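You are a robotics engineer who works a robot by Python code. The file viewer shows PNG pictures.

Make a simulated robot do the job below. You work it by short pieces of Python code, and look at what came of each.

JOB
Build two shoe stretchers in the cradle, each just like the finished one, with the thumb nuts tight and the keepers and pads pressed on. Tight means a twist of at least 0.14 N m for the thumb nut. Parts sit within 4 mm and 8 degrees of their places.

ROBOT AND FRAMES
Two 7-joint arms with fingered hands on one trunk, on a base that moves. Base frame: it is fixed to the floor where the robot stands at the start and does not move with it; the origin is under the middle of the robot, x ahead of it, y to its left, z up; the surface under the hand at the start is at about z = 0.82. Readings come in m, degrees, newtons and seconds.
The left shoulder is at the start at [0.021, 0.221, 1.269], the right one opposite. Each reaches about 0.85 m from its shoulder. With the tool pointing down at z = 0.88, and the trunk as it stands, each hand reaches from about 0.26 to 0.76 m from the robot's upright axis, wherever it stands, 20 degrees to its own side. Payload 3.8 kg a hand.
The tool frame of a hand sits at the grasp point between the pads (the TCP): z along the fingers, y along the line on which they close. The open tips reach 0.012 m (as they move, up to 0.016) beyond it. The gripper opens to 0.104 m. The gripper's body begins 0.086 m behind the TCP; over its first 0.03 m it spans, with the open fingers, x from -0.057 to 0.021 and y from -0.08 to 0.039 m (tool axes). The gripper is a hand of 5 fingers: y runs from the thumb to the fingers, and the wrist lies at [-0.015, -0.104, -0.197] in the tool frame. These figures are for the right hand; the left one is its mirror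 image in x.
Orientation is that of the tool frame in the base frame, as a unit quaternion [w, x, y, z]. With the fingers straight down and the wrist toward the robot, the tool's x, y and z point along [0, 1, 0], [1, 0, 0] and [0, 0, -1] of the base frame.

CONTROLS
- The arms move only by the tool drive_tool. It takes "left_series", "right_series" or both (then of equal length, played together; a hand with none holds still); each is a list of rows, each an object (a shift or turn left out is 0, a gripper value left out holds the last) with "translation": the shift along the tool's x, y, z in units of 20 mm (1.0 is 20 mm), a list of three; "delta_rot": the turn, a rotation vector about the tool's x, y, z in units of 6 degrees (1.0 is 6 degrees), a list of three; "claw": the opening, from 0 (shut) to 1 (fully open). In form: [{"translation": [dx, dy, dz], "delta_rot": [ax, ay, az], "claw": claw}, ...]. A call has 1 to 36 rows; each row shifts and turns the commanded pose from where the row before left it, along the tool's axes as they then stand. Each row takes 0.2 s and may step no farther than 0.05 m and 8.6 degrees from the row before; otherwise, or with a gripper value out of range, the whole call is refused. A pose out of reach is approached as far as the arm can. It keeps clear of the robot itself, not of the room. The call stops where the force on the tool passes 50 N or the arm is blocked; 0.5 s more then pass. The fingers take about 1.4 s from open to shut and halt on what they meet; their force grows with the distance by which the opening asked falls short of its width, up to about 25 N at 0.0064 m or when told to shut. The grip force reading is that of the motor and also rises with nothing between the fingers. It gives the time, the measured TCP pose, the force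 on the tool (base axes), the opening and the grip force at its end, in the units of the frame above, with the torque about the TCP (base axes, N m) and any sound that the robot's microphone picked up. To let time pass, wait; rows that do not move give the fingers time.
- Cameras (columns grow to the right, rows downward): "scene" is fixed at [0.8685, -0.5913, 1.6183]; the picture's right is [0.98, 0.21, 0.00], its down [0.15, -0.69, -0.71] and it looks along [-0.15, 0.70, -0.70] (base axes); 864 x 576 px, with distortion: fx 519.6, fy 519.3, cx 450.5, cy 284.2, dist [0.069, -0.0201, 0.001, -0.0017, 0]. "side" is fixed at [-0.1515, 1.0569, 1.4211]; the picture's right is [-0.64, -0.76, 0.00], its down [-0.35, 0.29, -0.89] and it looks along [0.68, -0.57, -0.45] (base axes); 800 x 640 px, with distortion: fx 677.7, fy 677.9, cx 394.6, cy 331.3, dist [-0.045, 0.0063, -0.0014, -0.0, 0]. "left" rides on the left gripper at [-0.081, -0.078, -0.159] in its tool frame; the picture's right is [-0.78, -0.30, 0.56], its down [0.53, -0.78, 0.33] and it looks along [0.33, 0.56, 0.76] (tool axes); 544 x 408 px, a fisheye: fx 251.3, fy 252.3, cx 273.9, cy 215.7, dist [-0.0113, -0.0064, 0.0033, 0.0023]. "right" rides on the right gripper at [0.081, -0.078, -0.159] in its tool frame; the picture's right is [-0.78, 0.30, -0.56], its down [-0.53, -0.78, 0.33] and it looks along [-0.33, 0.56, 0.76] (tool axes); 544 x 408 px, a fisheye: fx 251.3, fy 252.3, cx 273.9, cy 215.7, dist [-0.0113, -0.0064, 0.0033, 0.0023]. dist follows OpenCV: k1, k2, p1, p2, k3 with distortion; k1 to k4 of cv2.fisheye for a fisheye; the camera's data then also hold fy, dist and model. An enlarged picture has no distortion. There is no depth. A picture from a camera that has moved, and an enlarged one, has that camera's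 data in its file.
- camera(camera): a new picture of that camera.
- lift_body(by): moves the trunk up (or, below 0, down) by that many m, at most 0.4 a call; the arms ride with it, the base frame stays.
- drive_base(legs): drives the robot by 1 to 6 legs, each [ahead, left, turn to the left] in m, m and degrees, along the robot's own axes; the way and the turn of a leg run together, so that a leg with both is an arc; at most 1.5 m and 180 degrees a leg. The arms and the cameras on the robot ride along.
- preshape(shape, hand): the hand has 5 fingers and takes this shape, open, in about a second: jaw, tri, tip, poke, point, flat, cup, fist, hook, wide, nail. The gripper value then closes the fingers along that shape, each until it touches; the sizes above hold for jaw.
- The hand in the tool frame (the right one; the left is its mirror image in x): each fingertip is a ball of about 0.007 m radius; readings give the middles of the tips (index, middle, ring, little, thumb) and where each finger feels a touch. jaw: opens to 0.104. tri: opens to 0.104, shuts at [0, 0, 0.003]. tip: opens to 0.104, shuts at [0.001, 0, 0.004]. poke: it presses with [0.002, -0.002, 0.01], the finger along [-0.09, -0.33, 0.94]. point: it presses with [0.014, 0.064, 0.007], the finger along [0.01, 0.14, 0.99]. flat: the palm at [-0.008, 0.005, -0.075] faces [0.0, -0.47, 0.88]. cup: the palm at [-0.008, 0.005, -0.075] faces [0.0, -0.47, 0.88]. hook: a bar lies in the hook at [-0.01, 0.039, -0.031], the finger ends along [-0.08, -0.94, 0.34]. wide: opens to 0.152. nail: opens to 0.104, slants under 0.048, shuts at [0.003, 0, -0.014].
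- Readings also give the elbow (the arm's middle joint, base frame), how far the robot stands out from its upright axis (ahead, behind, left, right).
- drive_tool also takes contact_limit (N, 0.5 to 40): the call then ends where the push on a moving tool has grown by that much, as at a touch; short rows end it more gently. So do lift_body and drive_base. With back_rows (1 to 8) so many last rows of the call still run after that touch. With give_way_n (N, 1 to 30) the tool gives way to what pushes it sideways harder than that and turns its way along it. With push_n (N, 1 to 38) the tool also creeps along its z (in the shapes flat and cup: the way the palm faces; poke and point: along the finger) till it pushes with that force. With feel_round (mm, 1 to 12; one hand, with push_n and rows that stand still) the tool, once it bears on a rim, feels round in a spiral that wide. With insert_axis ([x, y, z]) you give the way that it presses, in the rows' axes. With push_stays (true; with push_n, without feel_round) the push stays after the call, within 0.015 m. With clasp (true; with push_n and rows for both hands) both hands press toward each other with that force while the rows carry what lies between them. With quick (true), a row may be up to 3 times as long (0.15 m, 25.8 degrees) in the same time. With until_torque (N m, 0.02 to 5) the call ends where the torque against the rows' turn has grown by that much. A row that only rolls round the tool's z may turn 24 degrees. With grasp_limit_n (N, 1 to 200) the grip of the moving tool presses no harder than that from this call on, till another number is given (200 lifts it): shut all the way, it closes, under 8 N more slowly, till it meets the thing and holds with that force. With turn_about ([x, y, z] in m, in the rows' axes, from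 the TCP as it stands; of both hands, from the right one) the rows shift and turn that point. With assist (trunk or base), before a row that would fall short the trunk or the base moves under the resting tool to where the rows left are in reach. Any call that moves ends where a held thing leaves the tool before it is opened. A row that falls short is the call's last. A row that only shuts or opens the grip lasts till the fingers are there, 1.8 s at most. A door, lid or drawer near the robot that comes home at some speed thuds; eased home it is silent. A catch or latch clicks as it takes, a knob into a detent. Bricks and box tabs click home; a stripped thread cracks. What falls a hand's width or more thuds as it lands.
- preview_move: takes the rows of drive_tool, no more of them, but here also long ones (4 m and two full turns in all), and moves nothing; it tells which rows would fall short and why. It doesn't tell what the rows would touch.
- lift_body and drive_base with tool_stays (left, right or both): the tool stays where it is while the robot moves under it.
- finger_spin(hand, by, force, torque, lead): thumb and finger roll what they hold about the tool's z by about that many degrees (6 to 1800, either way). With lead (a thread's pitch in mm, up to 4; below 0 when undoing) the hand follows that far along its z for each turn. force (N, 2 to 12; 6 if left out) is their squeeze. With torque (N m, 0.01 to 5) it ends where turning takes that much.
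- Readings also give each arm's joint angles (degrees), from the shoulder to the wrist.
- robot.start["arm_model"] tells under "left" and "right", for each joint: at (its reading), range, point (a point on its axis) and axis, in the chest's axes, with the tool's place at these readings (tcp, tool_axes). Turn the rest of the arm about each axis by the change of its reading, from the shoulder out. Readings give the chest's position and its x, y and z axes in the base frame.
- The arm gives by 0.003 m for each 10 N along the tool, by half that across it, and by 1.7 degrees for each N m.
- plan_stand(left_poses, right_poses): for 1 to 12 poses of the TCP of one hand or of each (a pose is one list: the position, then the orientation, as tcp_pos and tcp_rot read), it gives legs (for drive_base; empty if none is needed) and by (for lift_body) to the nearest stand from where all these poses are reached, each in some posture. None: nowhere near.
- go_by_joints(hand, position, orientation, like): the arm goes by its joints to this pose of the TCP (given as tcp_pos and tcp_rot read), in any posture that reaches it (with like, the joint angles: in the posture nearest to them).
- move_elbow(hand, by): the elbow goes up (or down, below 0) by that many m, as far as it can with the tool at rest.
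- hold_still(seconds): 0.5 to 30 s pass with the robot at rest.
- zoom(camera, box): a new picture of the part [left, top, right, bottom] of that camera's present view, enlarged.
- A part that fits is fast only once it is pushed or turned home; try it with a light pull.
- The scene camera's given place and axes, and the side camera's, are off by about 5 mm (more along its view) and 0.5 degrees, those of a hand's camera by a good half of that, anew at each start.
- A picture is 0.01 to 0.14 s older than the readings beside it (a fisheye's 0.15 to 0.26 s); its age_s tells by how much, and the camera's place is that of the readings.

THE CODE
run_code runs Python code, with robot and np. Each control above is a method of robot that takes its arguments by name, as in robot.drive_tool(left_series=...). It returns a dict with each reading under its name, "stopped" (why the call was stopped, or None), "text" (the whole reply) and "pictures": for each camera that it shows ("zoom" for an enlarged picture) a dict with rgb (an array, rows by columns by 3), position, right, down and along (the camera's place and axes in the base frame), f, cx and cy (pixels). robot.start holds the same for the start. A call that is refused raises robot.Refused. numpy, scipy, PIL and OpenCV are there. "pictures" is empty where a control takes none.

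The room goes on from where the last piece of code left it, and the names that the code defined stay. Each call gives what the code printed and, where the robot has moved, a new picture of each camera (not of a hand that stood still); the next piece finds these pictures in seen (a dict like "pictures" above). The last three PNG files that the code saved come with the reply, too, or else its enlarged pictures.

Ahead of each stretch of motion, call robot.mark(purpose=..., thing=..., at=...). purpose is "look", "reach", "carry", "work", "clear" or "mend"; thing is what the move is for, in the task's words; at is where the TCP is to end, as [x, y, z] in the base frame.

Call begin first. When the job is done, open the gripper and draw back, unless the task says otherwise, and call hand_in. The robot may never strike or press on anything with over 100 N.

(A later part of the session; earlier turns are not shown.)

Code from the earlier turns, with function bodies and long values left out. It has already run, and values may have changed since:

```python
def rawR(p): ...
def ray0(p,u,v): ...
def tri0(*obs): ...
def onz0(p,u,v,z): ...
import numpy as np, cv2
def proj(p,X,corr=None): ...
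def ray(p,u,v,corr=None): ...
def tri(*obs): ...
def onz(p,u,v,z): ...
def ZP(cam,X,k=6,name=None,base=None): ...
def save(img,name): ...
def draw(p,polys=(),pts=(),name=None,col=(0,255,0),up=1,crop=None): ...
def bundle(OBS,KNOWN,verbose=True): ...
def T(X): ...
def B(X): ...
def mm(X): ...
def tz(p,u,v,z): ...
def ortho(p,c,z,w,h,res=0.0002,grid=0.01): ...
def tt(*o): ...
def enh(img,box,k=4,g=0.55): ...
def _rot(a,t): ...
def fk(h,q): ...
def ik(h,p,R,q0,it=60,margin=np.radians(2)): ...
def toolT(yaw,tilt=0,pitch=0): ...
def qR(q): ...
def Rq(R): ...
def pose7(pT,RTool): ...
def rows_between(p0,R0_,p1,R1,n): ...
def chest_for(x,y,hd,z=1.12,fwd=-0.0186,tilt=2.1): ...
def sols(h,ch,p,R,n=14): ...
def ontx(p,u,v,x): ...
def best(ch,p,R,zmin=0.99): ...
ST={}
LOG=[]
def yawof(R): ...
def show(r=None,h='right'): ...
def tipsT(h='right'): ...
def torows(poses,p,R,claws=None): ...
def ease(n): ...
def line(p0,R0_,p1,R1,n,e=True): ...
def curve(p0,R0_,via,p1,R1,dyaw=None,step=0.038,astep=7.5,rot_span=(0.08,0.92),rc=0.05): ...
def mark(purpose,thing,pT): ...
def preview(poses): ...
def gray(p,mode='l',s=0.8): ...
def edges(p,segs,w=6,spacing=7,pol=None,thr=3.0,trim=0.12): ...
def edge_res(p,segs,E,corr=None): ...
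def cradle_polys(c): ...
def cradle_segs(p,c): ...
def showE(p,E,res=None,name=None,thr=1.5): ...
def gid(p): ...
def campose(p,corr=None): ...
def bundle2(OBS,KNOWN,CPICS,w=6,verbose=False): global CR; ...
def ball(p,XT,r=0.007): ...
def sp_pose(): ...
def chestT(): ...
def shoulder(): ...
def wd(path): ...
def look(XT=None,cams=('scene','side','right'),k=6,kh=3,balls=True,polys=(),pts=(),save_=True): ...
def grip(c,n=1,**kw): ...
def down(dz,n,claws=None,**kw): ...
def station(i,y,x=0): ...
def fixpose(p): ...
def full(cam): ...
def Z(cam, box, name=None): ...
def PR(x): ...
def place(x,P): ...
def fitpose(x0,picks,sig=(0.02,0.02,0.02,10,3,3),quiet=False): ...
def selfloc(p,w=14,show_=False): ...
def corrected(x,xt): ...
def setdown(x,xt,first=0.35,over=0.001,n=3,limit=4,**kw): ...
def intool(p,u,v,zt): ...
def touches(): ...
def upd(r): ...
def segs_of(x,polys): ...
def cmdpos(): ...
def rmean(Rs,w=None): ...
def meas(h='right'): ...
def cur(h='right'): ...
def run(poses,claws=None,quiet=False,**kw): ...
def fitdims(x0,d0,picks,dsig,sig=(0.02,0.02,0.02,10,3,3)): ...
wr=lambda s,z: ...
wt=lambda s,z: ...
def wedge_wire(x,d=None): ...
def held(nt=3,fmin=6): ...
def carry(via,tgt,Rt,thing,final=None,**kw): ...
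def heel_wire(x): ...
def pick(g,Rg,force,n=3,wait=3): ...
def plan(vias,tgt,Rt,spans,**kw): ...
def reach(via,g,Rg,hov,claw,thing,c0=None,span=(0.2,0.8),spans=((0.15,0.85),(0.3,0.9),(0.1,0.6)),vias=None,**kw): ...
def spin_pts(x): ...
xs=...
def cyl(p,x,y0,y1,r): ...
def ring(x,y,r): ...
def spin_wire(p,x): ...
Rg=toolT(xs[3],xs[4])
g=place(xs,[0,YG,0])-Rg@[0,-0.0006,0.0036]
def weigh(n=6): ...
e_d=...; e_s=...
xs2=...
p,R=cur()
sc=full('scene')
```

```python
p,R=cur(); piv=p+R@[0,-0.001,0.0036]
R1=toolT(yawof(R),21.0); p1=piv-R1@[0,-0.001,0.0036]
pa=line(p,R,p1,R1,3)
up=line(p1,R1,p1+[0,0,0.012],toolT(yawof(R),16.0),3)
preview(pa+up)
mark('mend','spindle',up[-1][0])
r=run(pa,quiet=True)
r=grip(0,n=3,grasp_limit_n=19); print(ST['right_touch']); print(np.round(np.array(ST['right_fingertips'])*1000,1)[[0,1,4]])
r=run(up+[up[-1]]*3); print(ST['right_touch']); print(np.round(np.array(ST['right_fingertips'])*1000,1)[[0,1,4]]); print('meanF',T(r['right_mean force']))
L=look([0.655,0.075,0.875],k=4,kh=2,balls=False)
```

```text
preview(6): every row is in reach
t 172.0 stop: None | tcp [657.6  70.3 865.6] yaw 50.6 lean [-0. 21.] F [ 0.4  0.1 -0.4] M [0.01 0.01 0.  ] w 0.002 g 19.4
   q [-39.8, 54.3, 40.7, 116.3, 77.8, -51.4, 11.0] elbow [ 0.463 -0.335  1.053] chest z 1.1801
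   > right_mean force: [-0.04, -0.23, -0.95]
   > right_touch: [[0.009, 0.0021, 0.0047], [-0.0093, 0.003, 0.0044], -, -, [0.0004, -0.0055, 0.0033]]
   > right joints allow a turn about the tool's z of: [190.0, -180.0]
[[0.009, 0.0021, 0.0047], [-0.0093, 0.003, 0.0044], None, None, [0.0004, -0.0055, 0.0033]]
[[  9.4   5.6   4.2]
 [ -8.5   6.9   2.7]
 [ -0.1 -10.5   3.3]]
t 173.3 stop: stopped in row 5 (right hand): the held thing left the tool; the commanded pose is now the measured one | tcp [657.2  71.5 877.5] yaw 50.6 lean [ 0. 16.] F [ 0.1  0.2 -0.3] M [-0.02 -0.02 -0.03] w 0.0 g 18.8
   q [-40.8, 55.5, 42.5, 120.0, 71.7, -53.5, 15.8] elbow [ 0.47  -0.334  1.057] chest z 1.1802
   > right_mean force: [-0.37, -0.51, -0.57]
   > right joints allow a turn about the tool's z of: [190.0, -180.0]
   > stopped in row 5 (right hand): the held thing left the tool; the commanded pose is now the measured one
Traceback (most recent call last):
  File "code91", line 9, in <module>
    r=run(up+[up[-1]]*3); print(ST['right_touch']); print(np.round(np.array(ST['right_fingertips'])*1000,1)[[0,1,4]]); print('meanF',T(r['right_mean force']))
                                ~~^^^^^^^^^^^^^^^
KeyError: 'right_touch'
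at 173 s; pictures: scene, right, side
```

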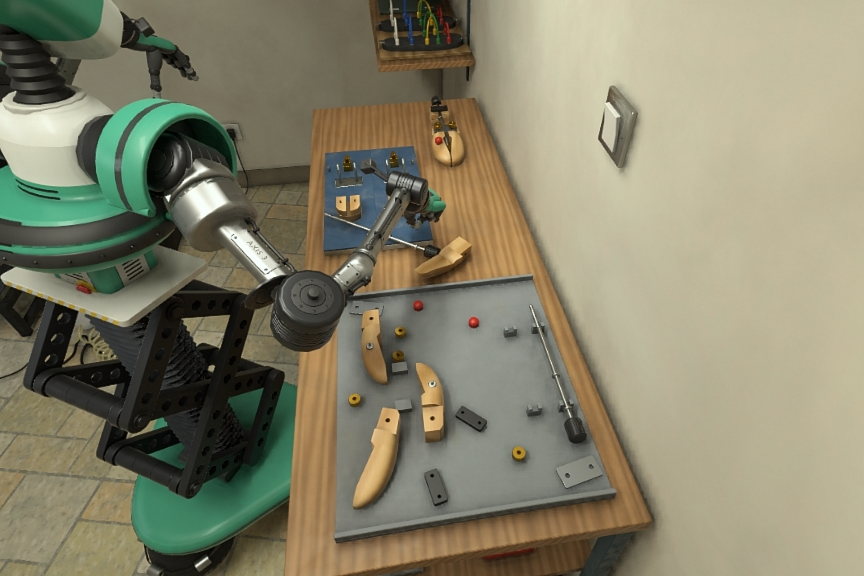

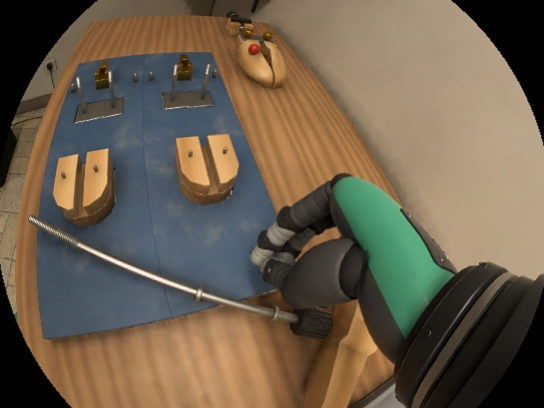

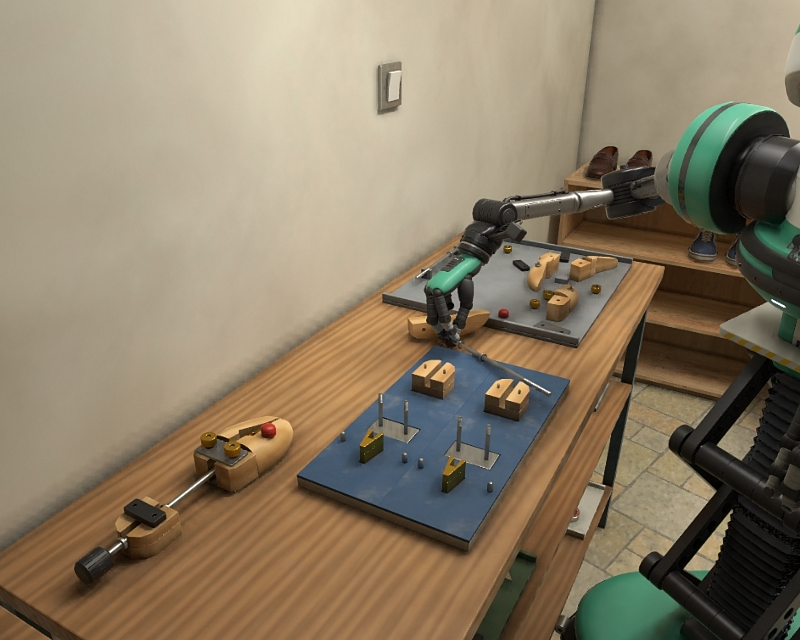

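```python
for i,l in enumerate(LOG):
    if l.get('clock',0)>125 or l.get('right_shape')=='nail':
        f=l.get('right_fingertips')
        print(i,l.get('clock'),l.get('right_shape'),mm(T(l['right_tcp_pos'])),'w',l.get('right_gripper_width'),'g',l.get('right_grasp_force'),'tips',None if f is None else np.round(np.array(f)[[0,1,4]]*1000,1).tolist(),'touch',[None if t is None else np.round(np.array(t)*1000,1).tolist() for t in (l.get('right_touch') or []) if t is not None],str(l.get('stopped'))[:50])
print({l.get('right_shape') for l in LOG})
L=look([0.62,0.06,0.85],k=3.2,kh=1.6,balls=False)
```

```text
48 126.8 tri [ 699.9 -503.2  884.2] w 0.0714 g 0.1 tips [[9.0, 41.7, 4.2], [-7.3, 42.5, 4.0], [0.1, -43.4, 3.0]] touch [] None
49 128.1 tri [ 700.  -503.7  854.4] w 0.0714 g 0.1 tips [[9.0, 41.7, 4.2], [-7.3, 42.5, 4.0], [0.1, -43.4, 3.0]] touch [] None
50 130.3 tri [ 700.2 -503.7  854.6] w 0.0492 g 14.1 tips [[9.4, 31.4, 3.9], [-8.9, 31.3, 3.6], [0.5, -34.4, 3.0]] touch [[9.3, 26.6, 4.3], [-8.9, 26.9, 4.3], [0.1, -29.2, 3.1]] None
51 137.0 tri [514.  187.7 872.3] w 0.0482 g 13.6 tips [[9.4, 31.4, 3.9], [-8.9, 31.3, 3.6], [0.5, -34.4, 3.0]] touch [[9.2, 26.7, 3.8], [-8.6, 27.3, 4.2], [-0.3, -29.0, 3.0]] None
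52 138.6 tri [514.9 187.9 864.8] w 0.0483 g 13.8 tips [[8.2, 30.9, 4.8], [-8.9, 31.3, 3.6], [0.5, -34.4, 3.0]] touch [[9.7, 27.5, 4.6], [-8.8, 26.6, 5.4], [0.2, -28.9, 3.1]] stopped in row 4 (right hand): the force on the to
53 139.5 tri [513.7 185.8 861.3] w 0.048 g 14.3 tips [[8.6, 30.3, 4.2], [-8.9, 31.3, 3.6], [0.5, -34.4, 3.0]] touch [[8.6, 27.0, 4.0], [-9.5, 27.2, 3.7], [0.3, -29.9, 3.6]] None
54 141.0 tri [513.5 185.7 861.9] w 0.068 g 0.0 tips [[9.3, 41.3, 4.3], [-8.7, 42.1, 4.1], [0.3, -41.3, 2.5]] touch [] None
55 146.7 tri [ 809.6 -345.6  868.4] w 0.0223 g 0.1 tips [[9.1, 17.7, 4.8], [-9.6, 18.6, 3.8], [0.7, -20.1, 3.1]] touch [] None
56 147.7 tri [ 810.9 -342.3  850.7] w 0.0223 g 0.0 tips [[9.1, 17.7, 4.8], [-9.6, 18.6, 3.8], [0.7, -20.1, 3.1]] touch [] None
57 149.6 tri [ 810.7 -342.4  850.9] w 0.0027 g 6.0 tips [[8.2, 7.9, 4.2], [-9.1, 8.5, 4.7], [0.0, -10.2, 2.8]] touch [[8.7, 3.0, 5.1], [-8.0, 3.0, 2.5], [0.5, -4.4, 3.6]] None
58 151.0 tri [ 813.6 -341.9  860.9] w 0.0022 g 10.3 tips [[7.4, 7.9, 4.1], [-9.1, 8.5, 4.7], [-0.9, -9.6, 3.4]] touch [[9.2, 3.1, 4.3], [-8.8, 2.9, 4.1], [-0.1, -4.5, 2.8]] None
59 151.5 tri [ 813.5 -341.9  860.8] w 0.0022 g 9.8 tips [[7.4, 7.9, 4.1], [-9.1, 8.5, 4.7], [-0.9, -9.6, 3.4]] touch [[9.0, 3.7, 4.5], [-8.5, 2.5, 3.7], [0.1, -4.5, 3.0]] None
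60 152.0 tri [ 813.5 -341.9  860.8] w 0.0022 g 10.3 tips [[7.4, 7.9, 4.1], [-9.1, 8.5, 4.7], [-0.9, -9.6, 3.4]] touch [[9.2, 2.8, 3.9], [-9.3, 3.0, 4.2], [0.5, -4.5, 2.7]] None
61 152.5 tri [ 813.5 -341.9  860.7] w 0.0022 g 10.2 tips [[7.4, 7.9, 4.1], [-9.1, 8.5, 4.7], [-0.9, -9.6, 3.4]] touch [[8.9, 2.6, 3.6], [-9.4, 2.9, 3.8], [-0.7, -5.0, 3.4]] None
62 153.1 tri [ 813.5 -341.9  860.8] w 0.002 g 9.5 tips [[7.4, 7.9, 4.1], [-9.1, 8.5, 4.7], [-0.9, -9.6, 3.4]] touch [[7.4, 2.8, 3.5], [-8.7, 2.8, 4.1], [-0.3, -5.6, 3.0]] None
63 153.6 tri [ 813.5 -341.9  860.8] w 0.002 g 10.4 tips [[7.4, 7.9, 4.1], [-9.1, 8.5, 4.7], [-0.9, -9.6, 3.4]] touch [[8.9, 2.6, 4.4], [-8.6, 3.3, 4.2], [0.4, -4.8, 2.8]] None
64 154.1 tri [ 813.5 -341.9  860.8] w 0.002 g 10.8 tips [[7.4, 7.9, 4.1], [-9.1, 8.5, 4.7], [-0.9, -9.6, 3.4]] touch [[8.2, 3.2, 4.4], [-8.9, 3.4, 3.8], [-0.2, -4.5, 3.1]] None
65 154.6 tri [ 813.5 -341.9  860.8] w 0.002 g 10.3 tips [[7.4, 7.9, 4.1], [-9.1, 8.5, 4.7], [-0.9, -9.6, 3.4]] touch [[8.4, 2.8, 4.1], [-8.9, 2.7, 3.6], [0.9, -5.1, 3.6]] None
66 155.1 tri [ 813.4 -342.   860.8] w 0.002 g 10.3 tips [[7.4, 7.9, 4.1], [-9.1, 8.5, 4.7], [-0.9, -9.6, 3.4]] touch [[8.7, 3.0, 4.1], [-9.1, 3.6, 3.2], [-0.3, -5.4, 3.3]] None
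67 160.2 tri [660.   65.5 946. ] w 0.0 g 14.0 tips [[9.3, 2.5, 3.0], [-9.3, 1.8, 2.5], [0.7, -2.6, 0.7]] touch [] stopped in row 24 (right hand): the held thing lef
68 161.5 tri [660.1  67.5 946.8] w 0.0 g 13.9 tips [[9.3, 2.5, 3.0], [-9.3, 1.8, 2.5], [0.7, -2.6, 0.7]] touch [] None
69 164.2 tri [657.4  70.8 868.4] w 0.0225 g 0.0 tips [[7.7, 18.9, 4.0], [-8.3, 19.0, 4.1], [-0.4, -18.9, 2.9]] touch [] None
70 165.0 tri [657.3  70.8 853.6] w 0.0227 g 0.0 tips [[7.7, 18.9, 4.0], [-8.3, 19.0, 4.1], [-0.4, -18.9, 2.9]] touch [[-13.2, 16.6, 11.9]] None
71 167.0 tri [657.2  70.6 853.6] w 0.0013 g 5.3 tips [[9.3, 7.7, 5.3], [-9.9, 8.3, 4.0], [-0.4, -11.5, 2.6]] touch [[9.1, 3.5, 4.4], [-9.2, 3.3, 4.8], [0.0, -5.2, 3.5]] None
72 168.3 tri [657.1  70.9 866.2] w 0.0022 g 9.8 tips [[8.0, 7.5, 4.2], [-8.2, 7.8, 4.6], [-0.8, -10.2, 2.1]] touch [[7.6, 2.1, 4.1], [-8.2, 2.7, 4.8], [-0.8, -4.7, 3.4]] None
73 168.8 tri [657.1  70.9 866.1] w 0.0026 g 9.9 tips [[8.9, 6.5, 3.7], [-8.2, 7.8, 4.6], [-0.8, -10.2, 2.1]] touch [[8.5, 2.0, 3.7], [-8.7, 3.5, 4.7], [-0.6, -5.6, 3.3]] None
74 169.3 tri [657.1  70.9 866.1] w 0.0026 g 10.5 tips [[8.9, 6.5, 3.7], [-8.2, 7.8, 4.6], [-0.8, -10.2, 2.1]] touch [[8.7, 2.8, 2.9], [-8.3, 3.3, 4.9], [-0.1, -4.4, 3.8]] None
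75 169.8 tri [657.   70.9 866.1] w 0.0026 g 9.8 tips [[8.9, 6.5, 3.7], [-8.2, 7.8, 4.6], [-0.8, -10.2, 2.1]] touch [[7.6, 2.5, 2.5], [-8.8, 3.2, 4.9], [0.1, -4.8, 4.1]] None
76 170.3 tri [657.   70.9 866.1] w 0.0026 g 10.0 tips [[8.9, 6.5, 3.7], [-8.2, 7.8, 4.6], [-0.8, -10.2, 2.1]] touch [[7.8, 1.6, 3.7], [-9.4, 3.0, 5.0], [-0.3, -5.0, 4.0]] None
77 171.4 tri [657.5  70.2 866.4] w 0.0027 g 10.2 tips [[8.9, 6.5, 3.7], [-7.7, 7.6, 2.9], [-0.1, -10.5, 3.3]] touch [[8.3, 1.8, 4.2], [-9.3, 2.5, 4.1], [0.3, -5.0, 3.4]] None
78 172.0 tri [657.3  70.1 866.1] w 0.002 g 19.4 tips [[9.4, 5.6, 4.2], [-8.5, 6.9, 2.7], [-0.1, -10.5, 3.3]] touch [[9.0, 2.1, 4.7], [-9.3, 3.0, 4.4], [0.4, -5.5, 3.3]] None
79 173.3 tri [657.2  71.5 877.5] w 0.0 g 18.8 tips [[10.1, 2.7, 3.1], [-9.0, 3.1, 0.2], [0.9, 0.3, 0.4]] touch [] stopped in row 5 (right hand): the held thing left
{'tri', 'tip', 'jaw'}
at 173 s; pictures: a.png, b.png, c.png
```

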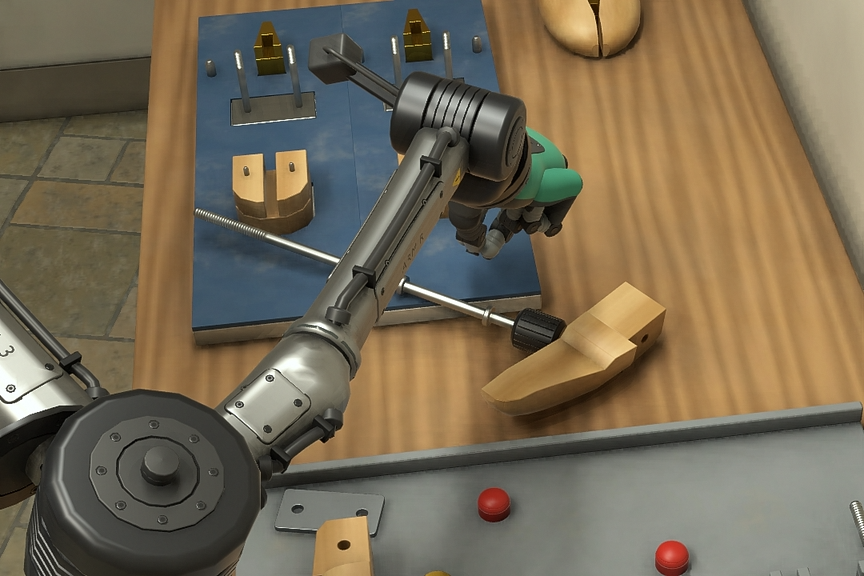

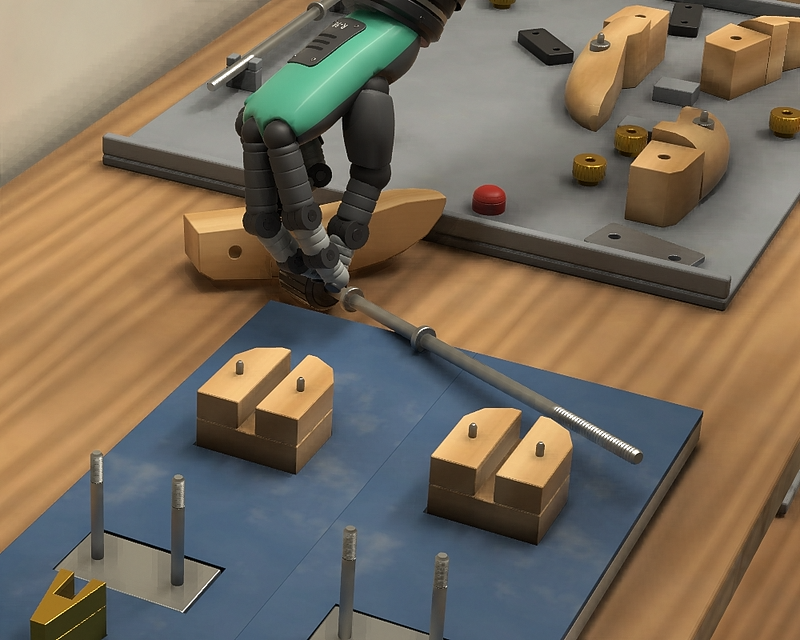

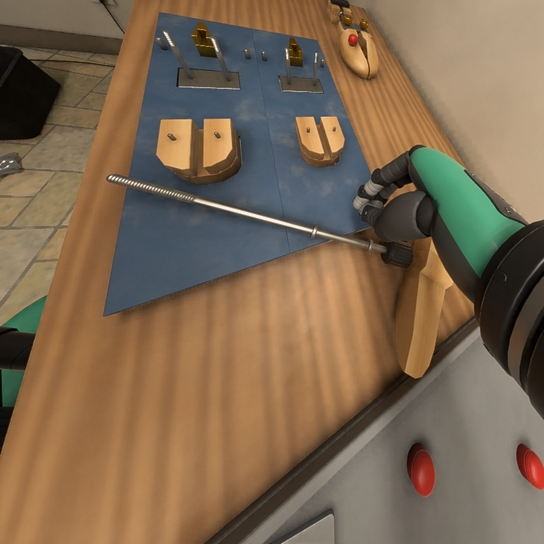

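```python
a,b,c=L['scene'],L['side'],L['right']
xs3=fitpose([0.615,0.068,0.848,62,6,0],[(a,[0,0.1702,0],196,212),(a,[0,0,0],403,286),(a,[0,-0.068,0],486,317),(b,[0,0.1702,0],637,457),(b,[0,0,0],423,339),(b,[0,-0.068,0],353,299),(c,[0,0.1702,0],108,178),(c,[0,0,0],314,232),(c,[0,-0.068,0],371,247)],sig=(0.03,0.03,0.03,20,10,0.01))
print(mm(place(xs3,[[0,y,0] for y in(0.1702,0,-0.035,-0.052,-0.068,-0.086,-0.118)])))
mark('mend','spindle',cur()[0])
r=upd(robot.preshape(shape='nail',hand='right')); show(r); print(np.round(np.array(ST['right_fingertips'])*1000,1).tolist())
r=grip(0.19,1); print(np.round(np.array(ST['right_fingertips'])*1000,1).tolist())
L2=look(cur()[0]+[0,0,0.012],k=6,kh=3,balls=False)
```

```text
pose [601.5  68.7 847.7] [58.79  6.05  0.  ] res [-0.1  0.  -0.8 -0.5  1.9 -1.   0.6 -1.2  1.4 -0.2 -0.3  0.4  2.5  0.3 -1.3  0.3 -3.1 -0. ]
[[456.7 156.4 865.7]
 [601.5  68.7 847.7]
 [631.3  50.6 844.1]
 [645.7  41.9 842.3]
 [659.3  33.6 840.6]
 [674.6  24.4 838.7]
 [701.9   7.9 835.3]]
t 174.2 stop: None | tcp [657.2  71.5 877.5] yaw 50.6 lean [ 0. 16.] F [ 0.3 -0.6 -0.2] M [ 0.01 -0.    0.02] w 0.0925 g 0.0
   q [-40.8, 55.5, 42.5, 120.0, 71.7, -53.5, 15.8] elbow [ 0.47  -0.334  1.057] chest z 1.1802
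[[0.8, 56.9, 2.4], [-9.2, -6.0, -44.9], [-24.3, -6.6, -56.8], [-36.1, -8.3, -62.6], [-0.2, -55.9, 1.9]]
t 176.9 stop: None | tcp [657.3  71.5 877.5] yaw 50.6 lean [ 0. 16.] F [ 0.3 -0.7 -0.1] M [ 0.03 -0.02 -0.01] w 0.0193 g 0.1
   q [-40.8, 55.5, 42.5, 120.0, 71.7, -53.5, 15.8] elbow [ 0.47  -0.334  1.057] chest z 1.1802
   > right_mean force: [-0.02, -0.2, 0.14]
   > right joints allow a turn about the tool's z of: [190.0, -180.0]
[[3.5, 16.1, -14.3], [-8.6, -3.6, -48.3], [-25.3, -7.2, -55.1], [-35.6, -8.3, -62.4], [3.4, -17.2, -15.0]]
at 177 s; pictures: scene, right, side, a.png, b.png, c.png
```

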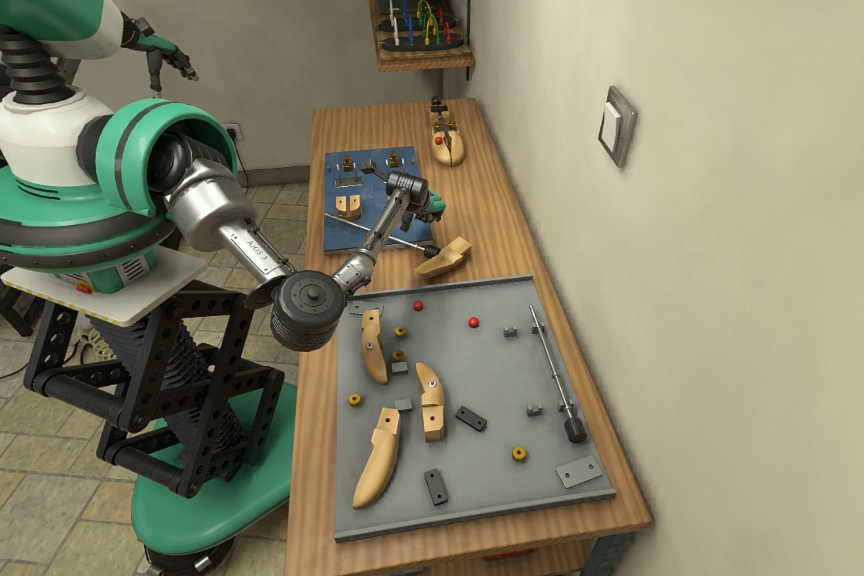

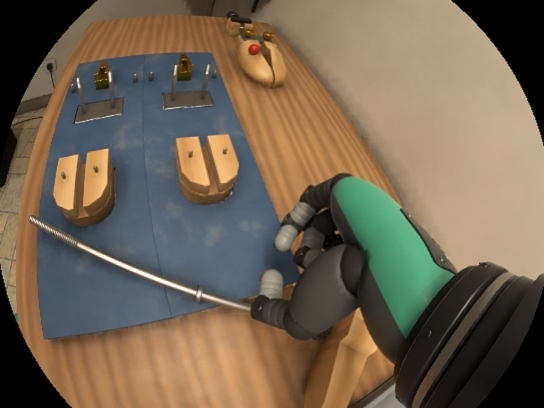

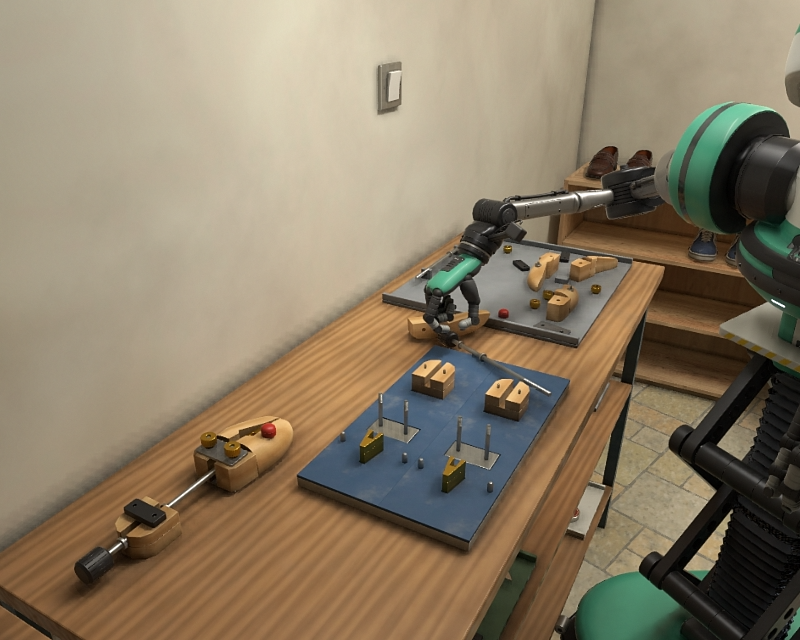

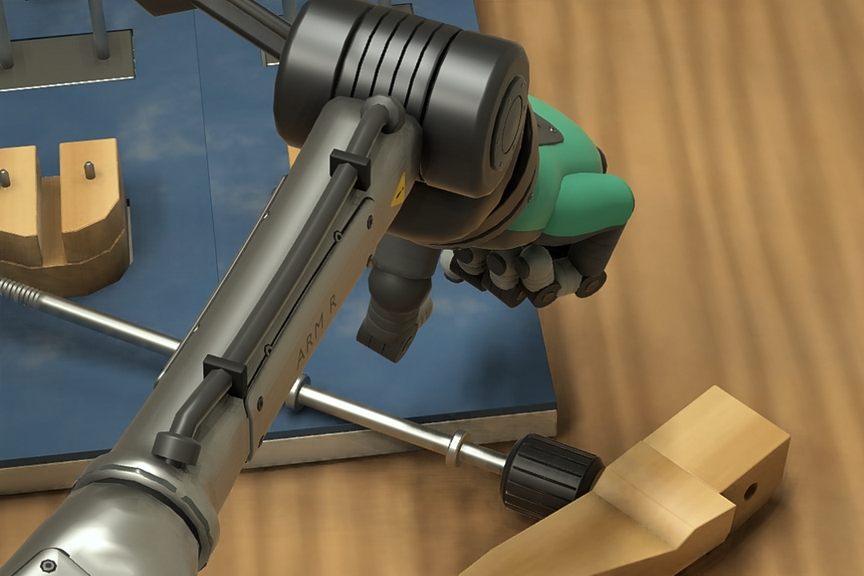

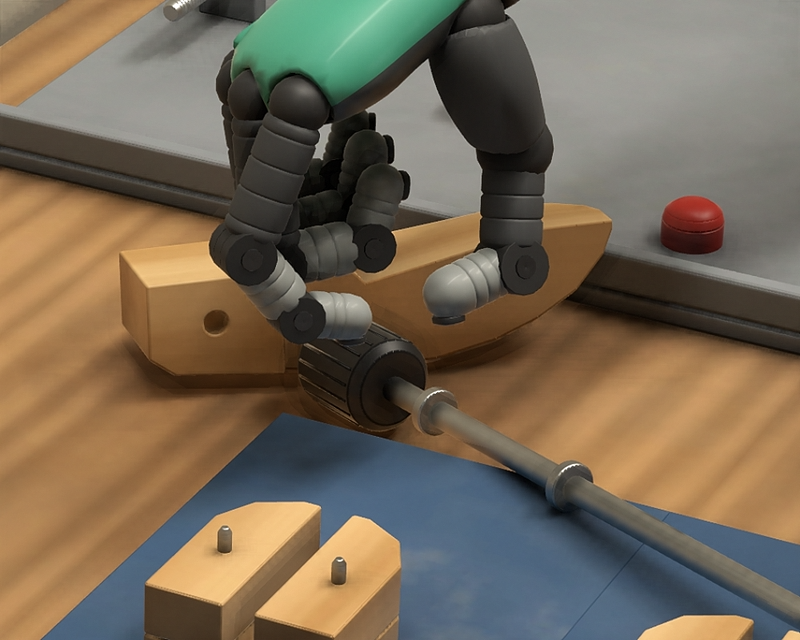

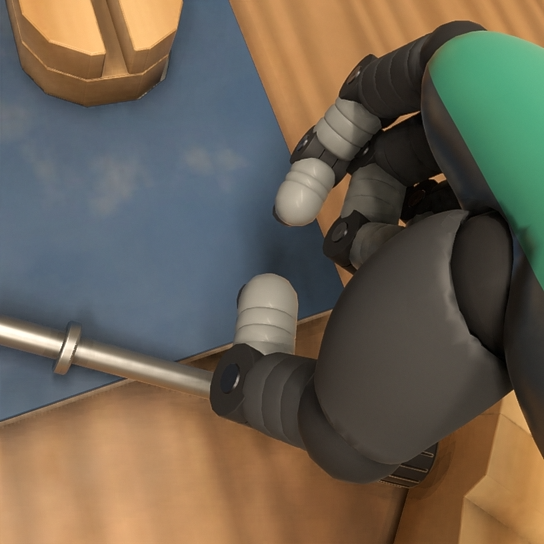

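```python
b=L2['side']; c=L2['right']; tp=tipsT()
p,R=cur()
def tp2B(P): return B(p+np.array(P)*0.001@R.T)
grid=[tp2B([[3.4,y,-26],[3.4,y,2]]) for y in range(-30,31,5)]+[tp2B([[3.4,-30,z],[3.4,30,z]]) for z in range(-25,1,5)]
im1=draw(b,[],[],up=4,crop=(270,220,560,370))
im2=draw(b,grid+[ball(b,x) for x in tp[[0,4]]],[],up=4,crop=(270,220,560,370))
save(np.vstack([im1,im2]),'a.png')
c=ZP('right',B(tp[[0,4]].mean(0)),6)
im=draw(c,[ball(c,x) for x in tp[[0,4]]],[],up=2); save(im,'b.png')
print('view dir in tool',R.T@(p-T(campose(b)[0]))/np.linalg.norm(p-T(campose(b)[0])))
```

```text
view dir in tool [-0.8856 -0.4079  0.2221]
at 177 s; pictures: a.png, b.png
```

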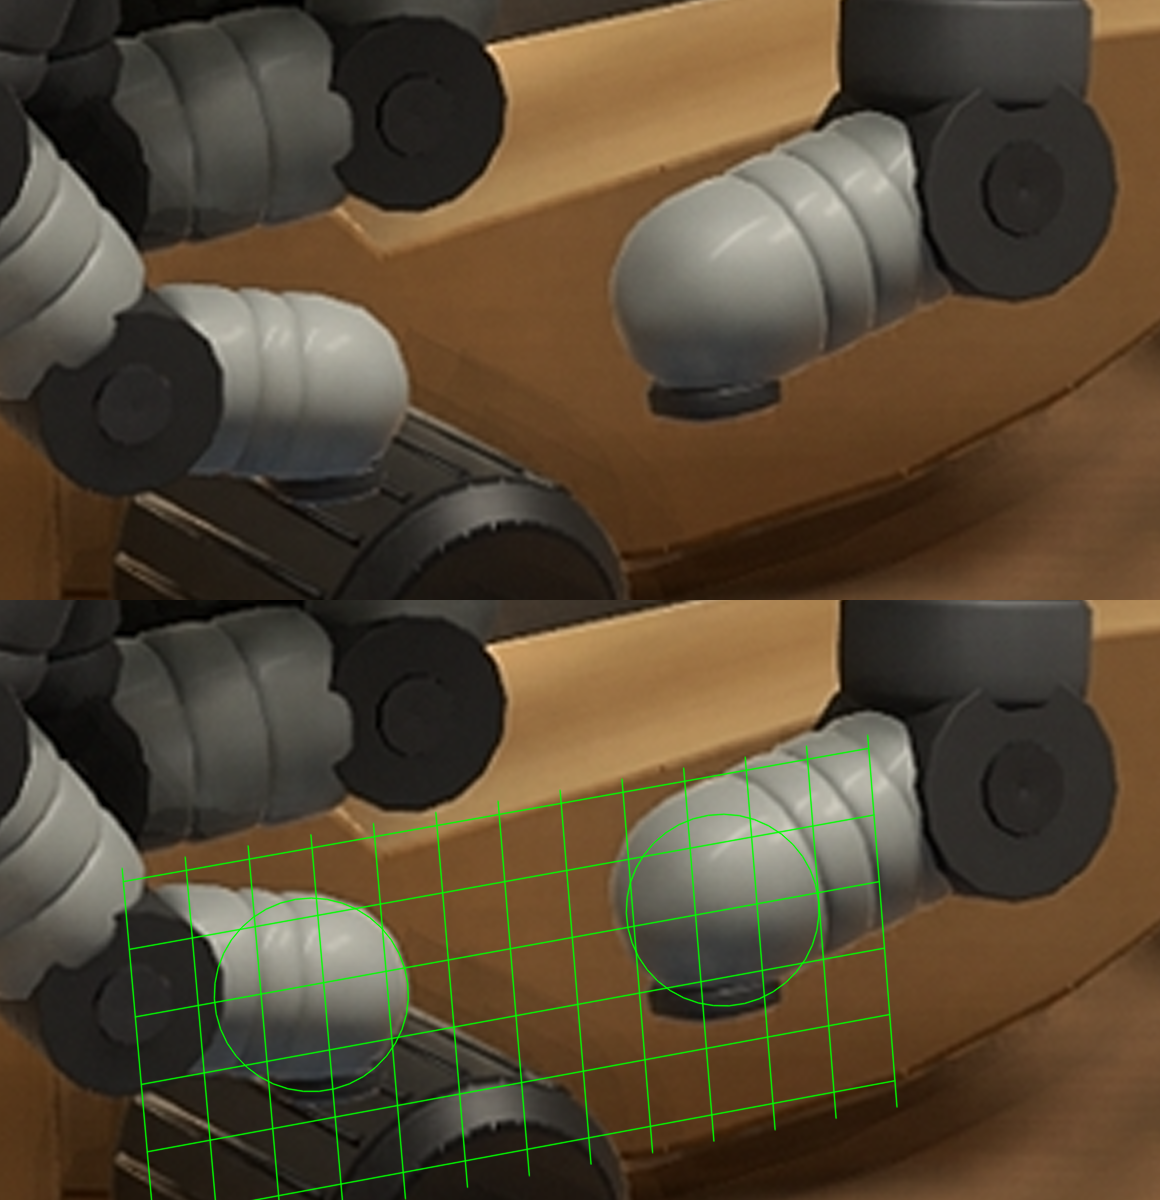

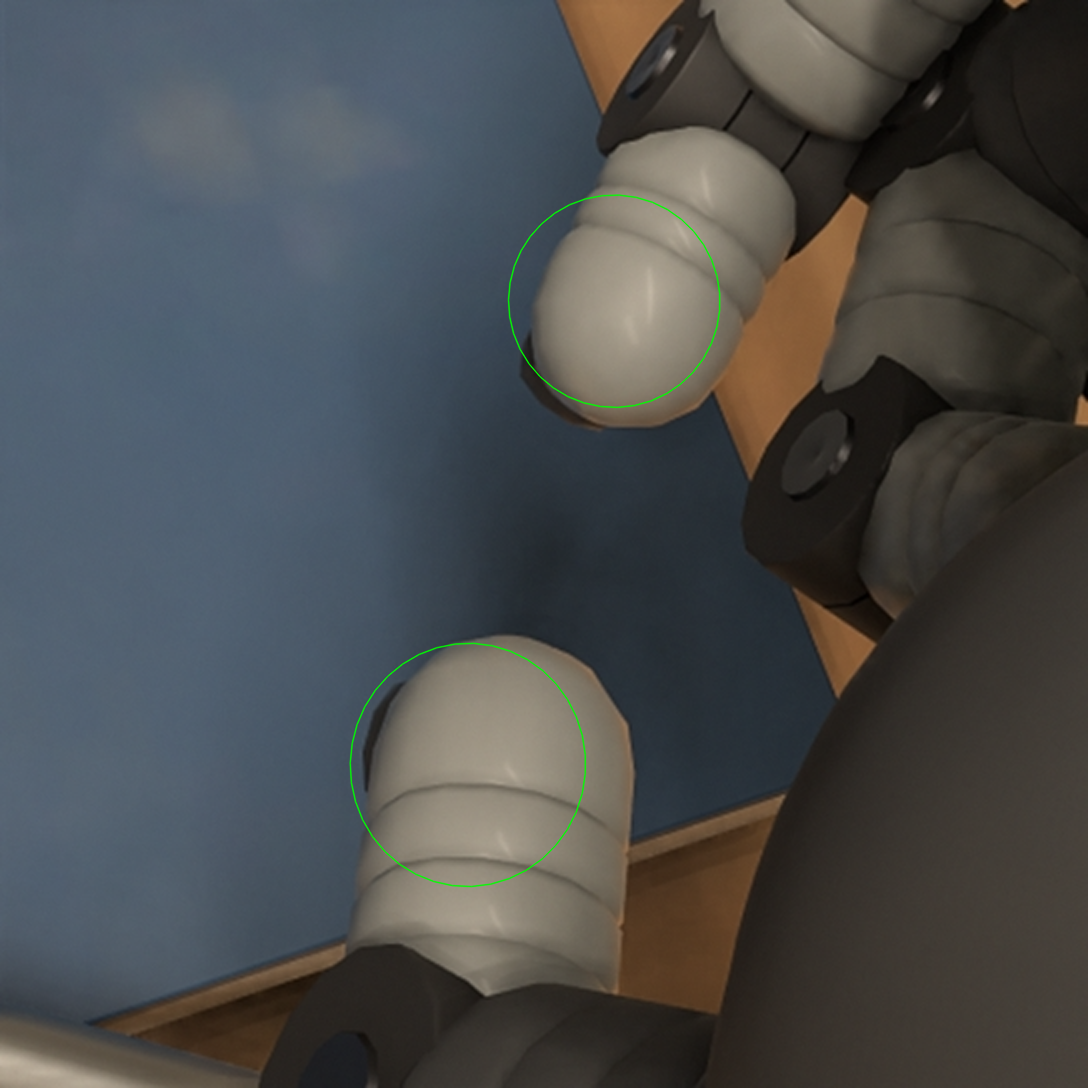

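```python
a=ZP('scene',B(place(xs3,[0,-0.045,0])),6); b=ZP('side',B(place(xs3,[0,-0.045,0])),6)
a2=ZP('scene',B(place(xs3,[0,0.14,0])),6); b2=ZP('side',B(place(xs3,[0,0.14,0])),6)
def crop2(p,x,y0,y1,up=3,m=45,wire=True):
    uv=proj(p,B(place(x,[[0,y0,0],[0,y1,0]]))); l,t=uv.min(0)-m; r_,bt=uv.max(0)+m
    return draw(p,[B(P) if False else P for P in spin_wire(p,x)] if wire else [],[],up=up,crop=(l,t,r_,bt))
try:
    save(crop2(a,xs3,0.005,-0.09),'a.png'); save(crop2(b,xs3,0.005,-0.09),'b.png')
except Exception as e: print(e)
```

```text
at 177 s; pictures: a.png, b.png
```

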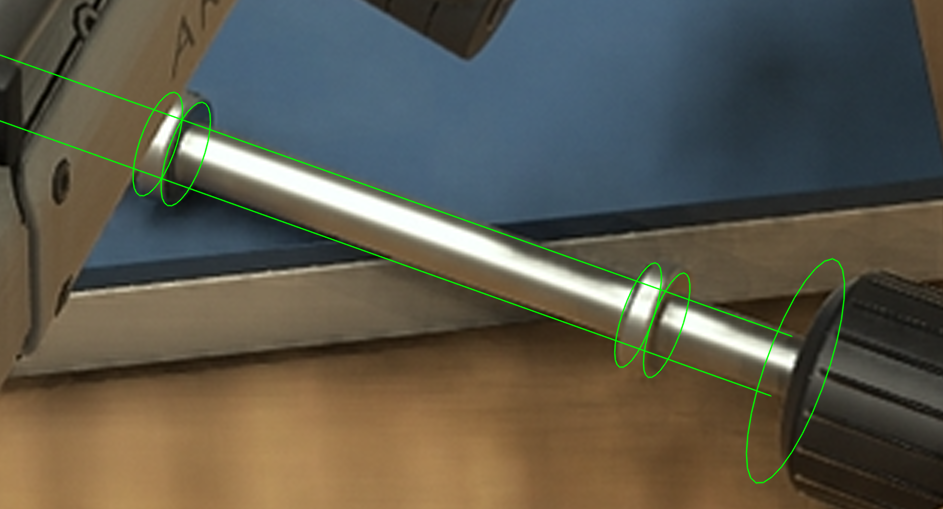

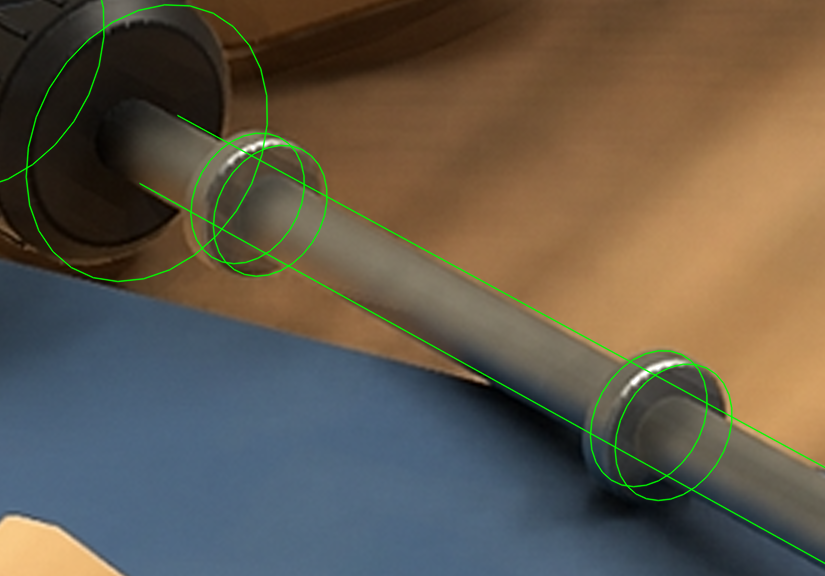

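```python
a3=ZP('scene',B([0.866,-0.44,0.848]),6)
im=ortho(a3,[0.866,-0.43],0.848,0.07,0.16,res=0.00016); save(im,'a.png'); save(a3['rgb'],'b.png')
b3=ZP('side',B([0.866,-0.40,0.848]),6,'c.png')
```

```text
at 177 s; pictures: a.png, b.png, c.png
```

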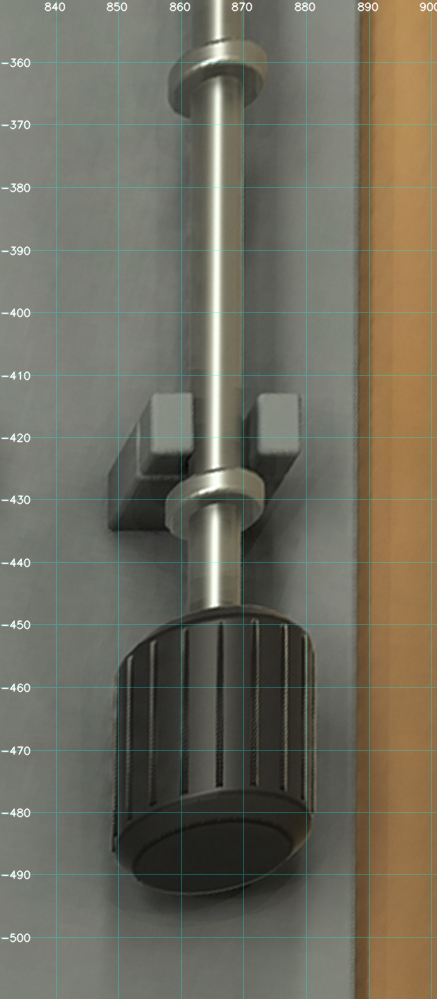

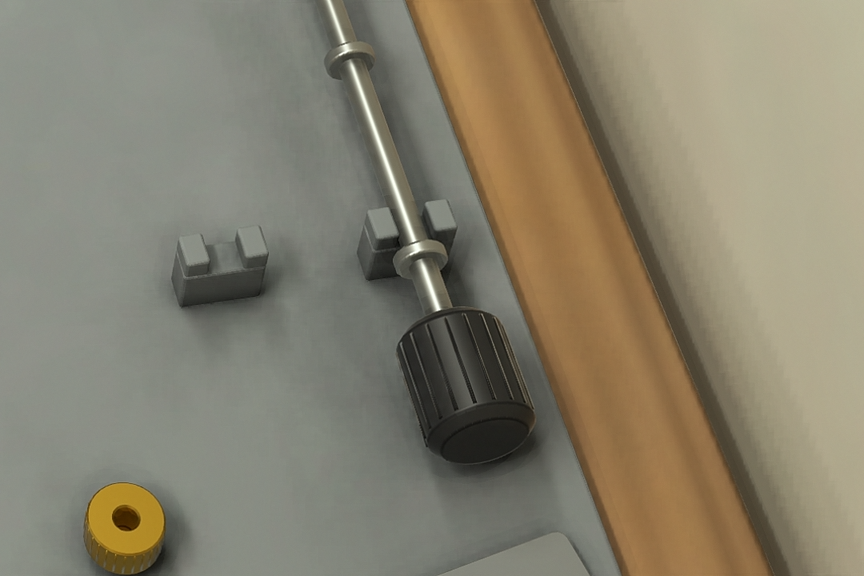

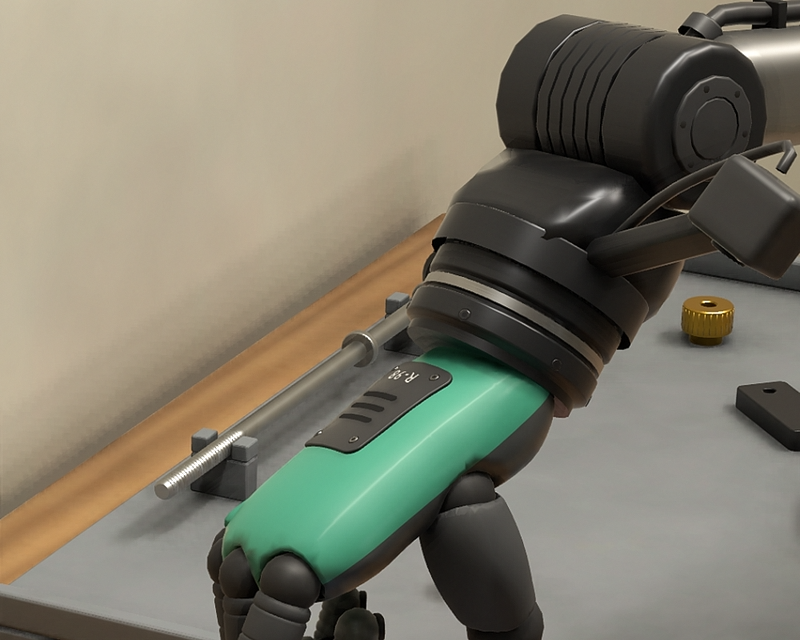

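```python
NP=np.array([0.0028,-0.0005,-0.0106])   # groove of the nail pinch in the tool frame
P=place(xs3,[0,-0.052,0]); P[2]=0.8426
Rg=toolT(58.8,5.0,-14); g=P-Rg@NP
p,R=cur(); hv=g-Rg[:,2]*0.014
pa=line(p,R,hv,Rg,4)+line(hv,Rg,g,Rg,3)
preview(pa); print(mm(g))
mark('mend','spindle',g)
r=run(pa[:4],quiet=True); r=run(pa[4:],contact_limit=3)
print(ST.get('right_touch'))
L=look(P,k=6,kh=4,balls=False,pts=[cur()[0]+cur()[1]@NP,P])
```

```text
preview(7): every row is in reach
[648.9  43.5 832.2]
t 179.1 stop: None | tcp [649.   43.4 832.9] yaw 57.5 lean [-13.9   5.1] F [-0.5  0.5  0.1] M [-0.02  0.01  0.02] w 0.0199 g 0.0
   q [-47.8, 41.0, 39.4, 124.5, 62.2, -35.5, -3.4] elbow [ 0.4   -0.361  1.036] chest z 1.1801
   > right joints allow a turn about the tool's z of: [280.0, -190.0]
None
at 179 s; pictures: scene, right, side, a.png, b.png, c.png
```

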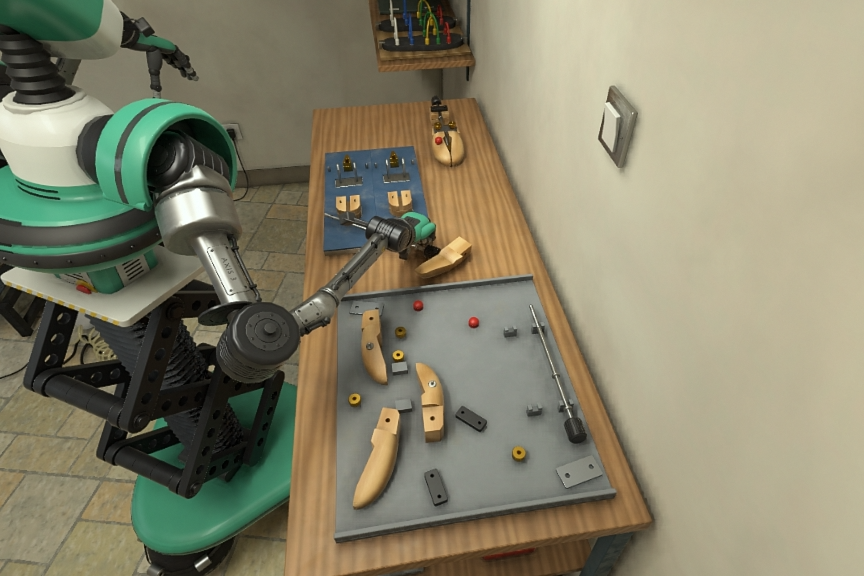

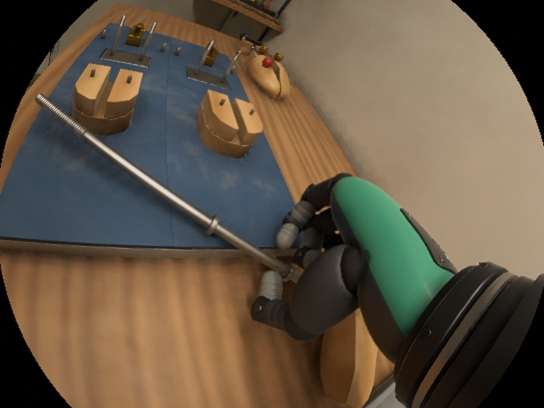

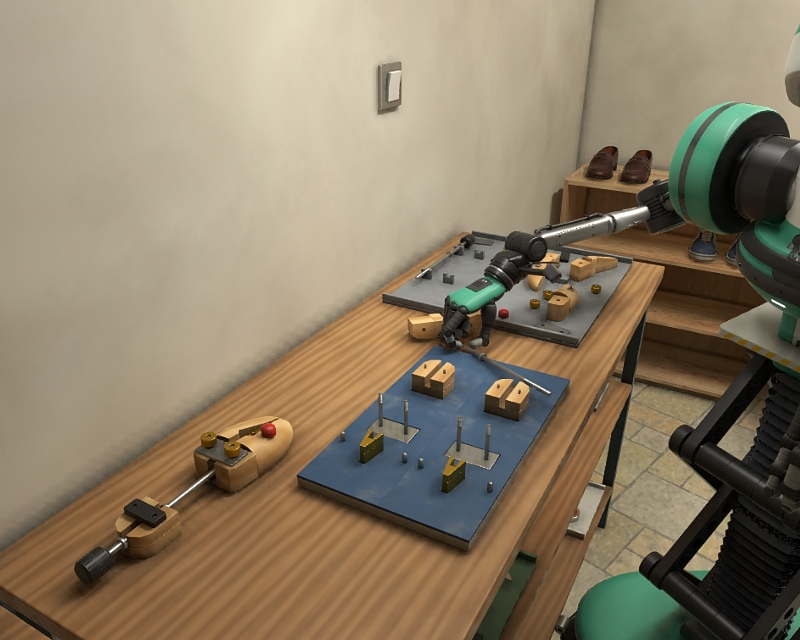

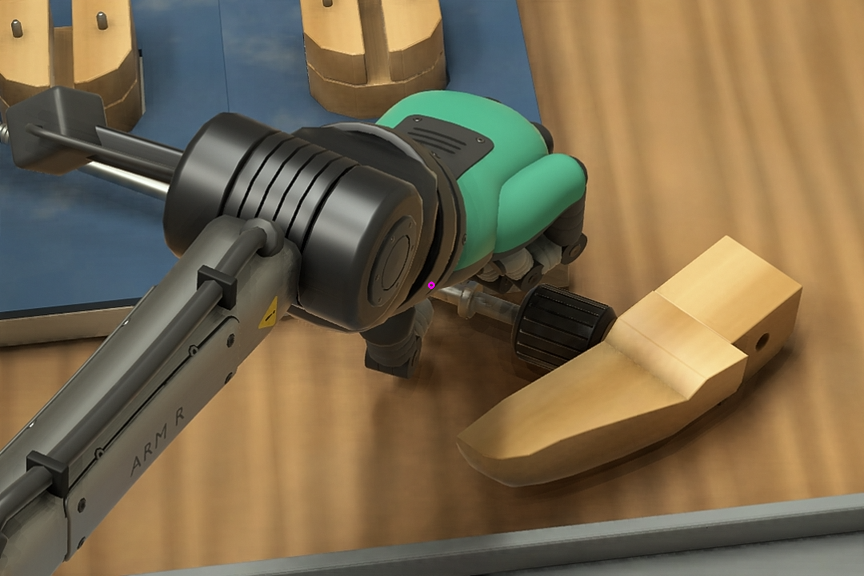

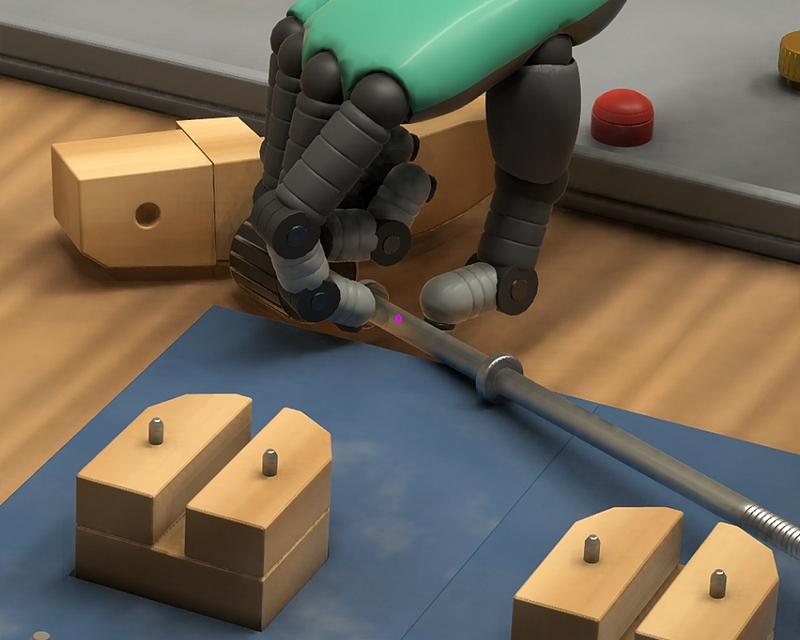

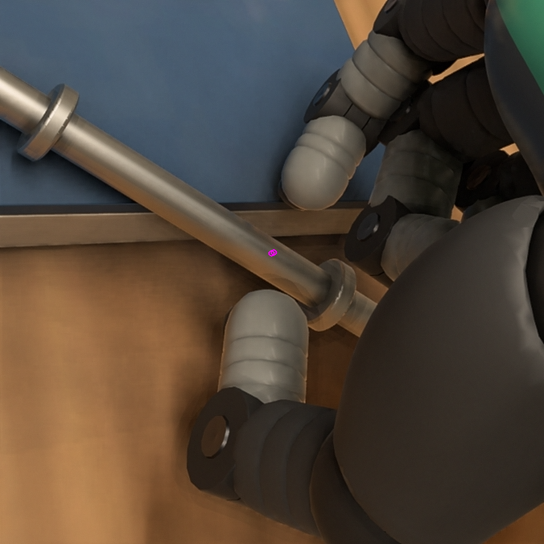

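```python
p,R=cur(); r=run([(p+R[:,2]*0.0012,R)],quiet=True)
r=grip(0,n=4,grasp_limit_n=8); print(np.round(np.array(ST['right_fingertips'])*1000,1)[[0,4]].tolist())
L=look(P,cams=('side','right'),k=6,kh=5,balls=False)
```

```text
t 181.8 stop: None | tcp [649.3  43.6 831.8] yaw 57.5 lean [-14.    5.2] F [0.4 0.3 0.2] M [0.02 0.02 0.02] w 0.0032 g 8.3
   q [-47.7, 41.0, 39.1, 124.3, 62.1, -35.3, -3.5] elbow [ 0.4   -0.361  1.036] chest z 1.1802
   > right_mean force: [0.15, 0.26, 0.44]
   > right_touch: [[0.0018, 0.0006, -0.0102], -, -, -, [0.0034, -0.0061, -0.0111]]
   > right joints allow a turn about the tool's z of: [270.0, -190.0]
[[4.3, 7.1, -14.6], [3.7, -10.8, -15.5]]
at 182 s; pictures: scene, right, side, a.png, b.png
```

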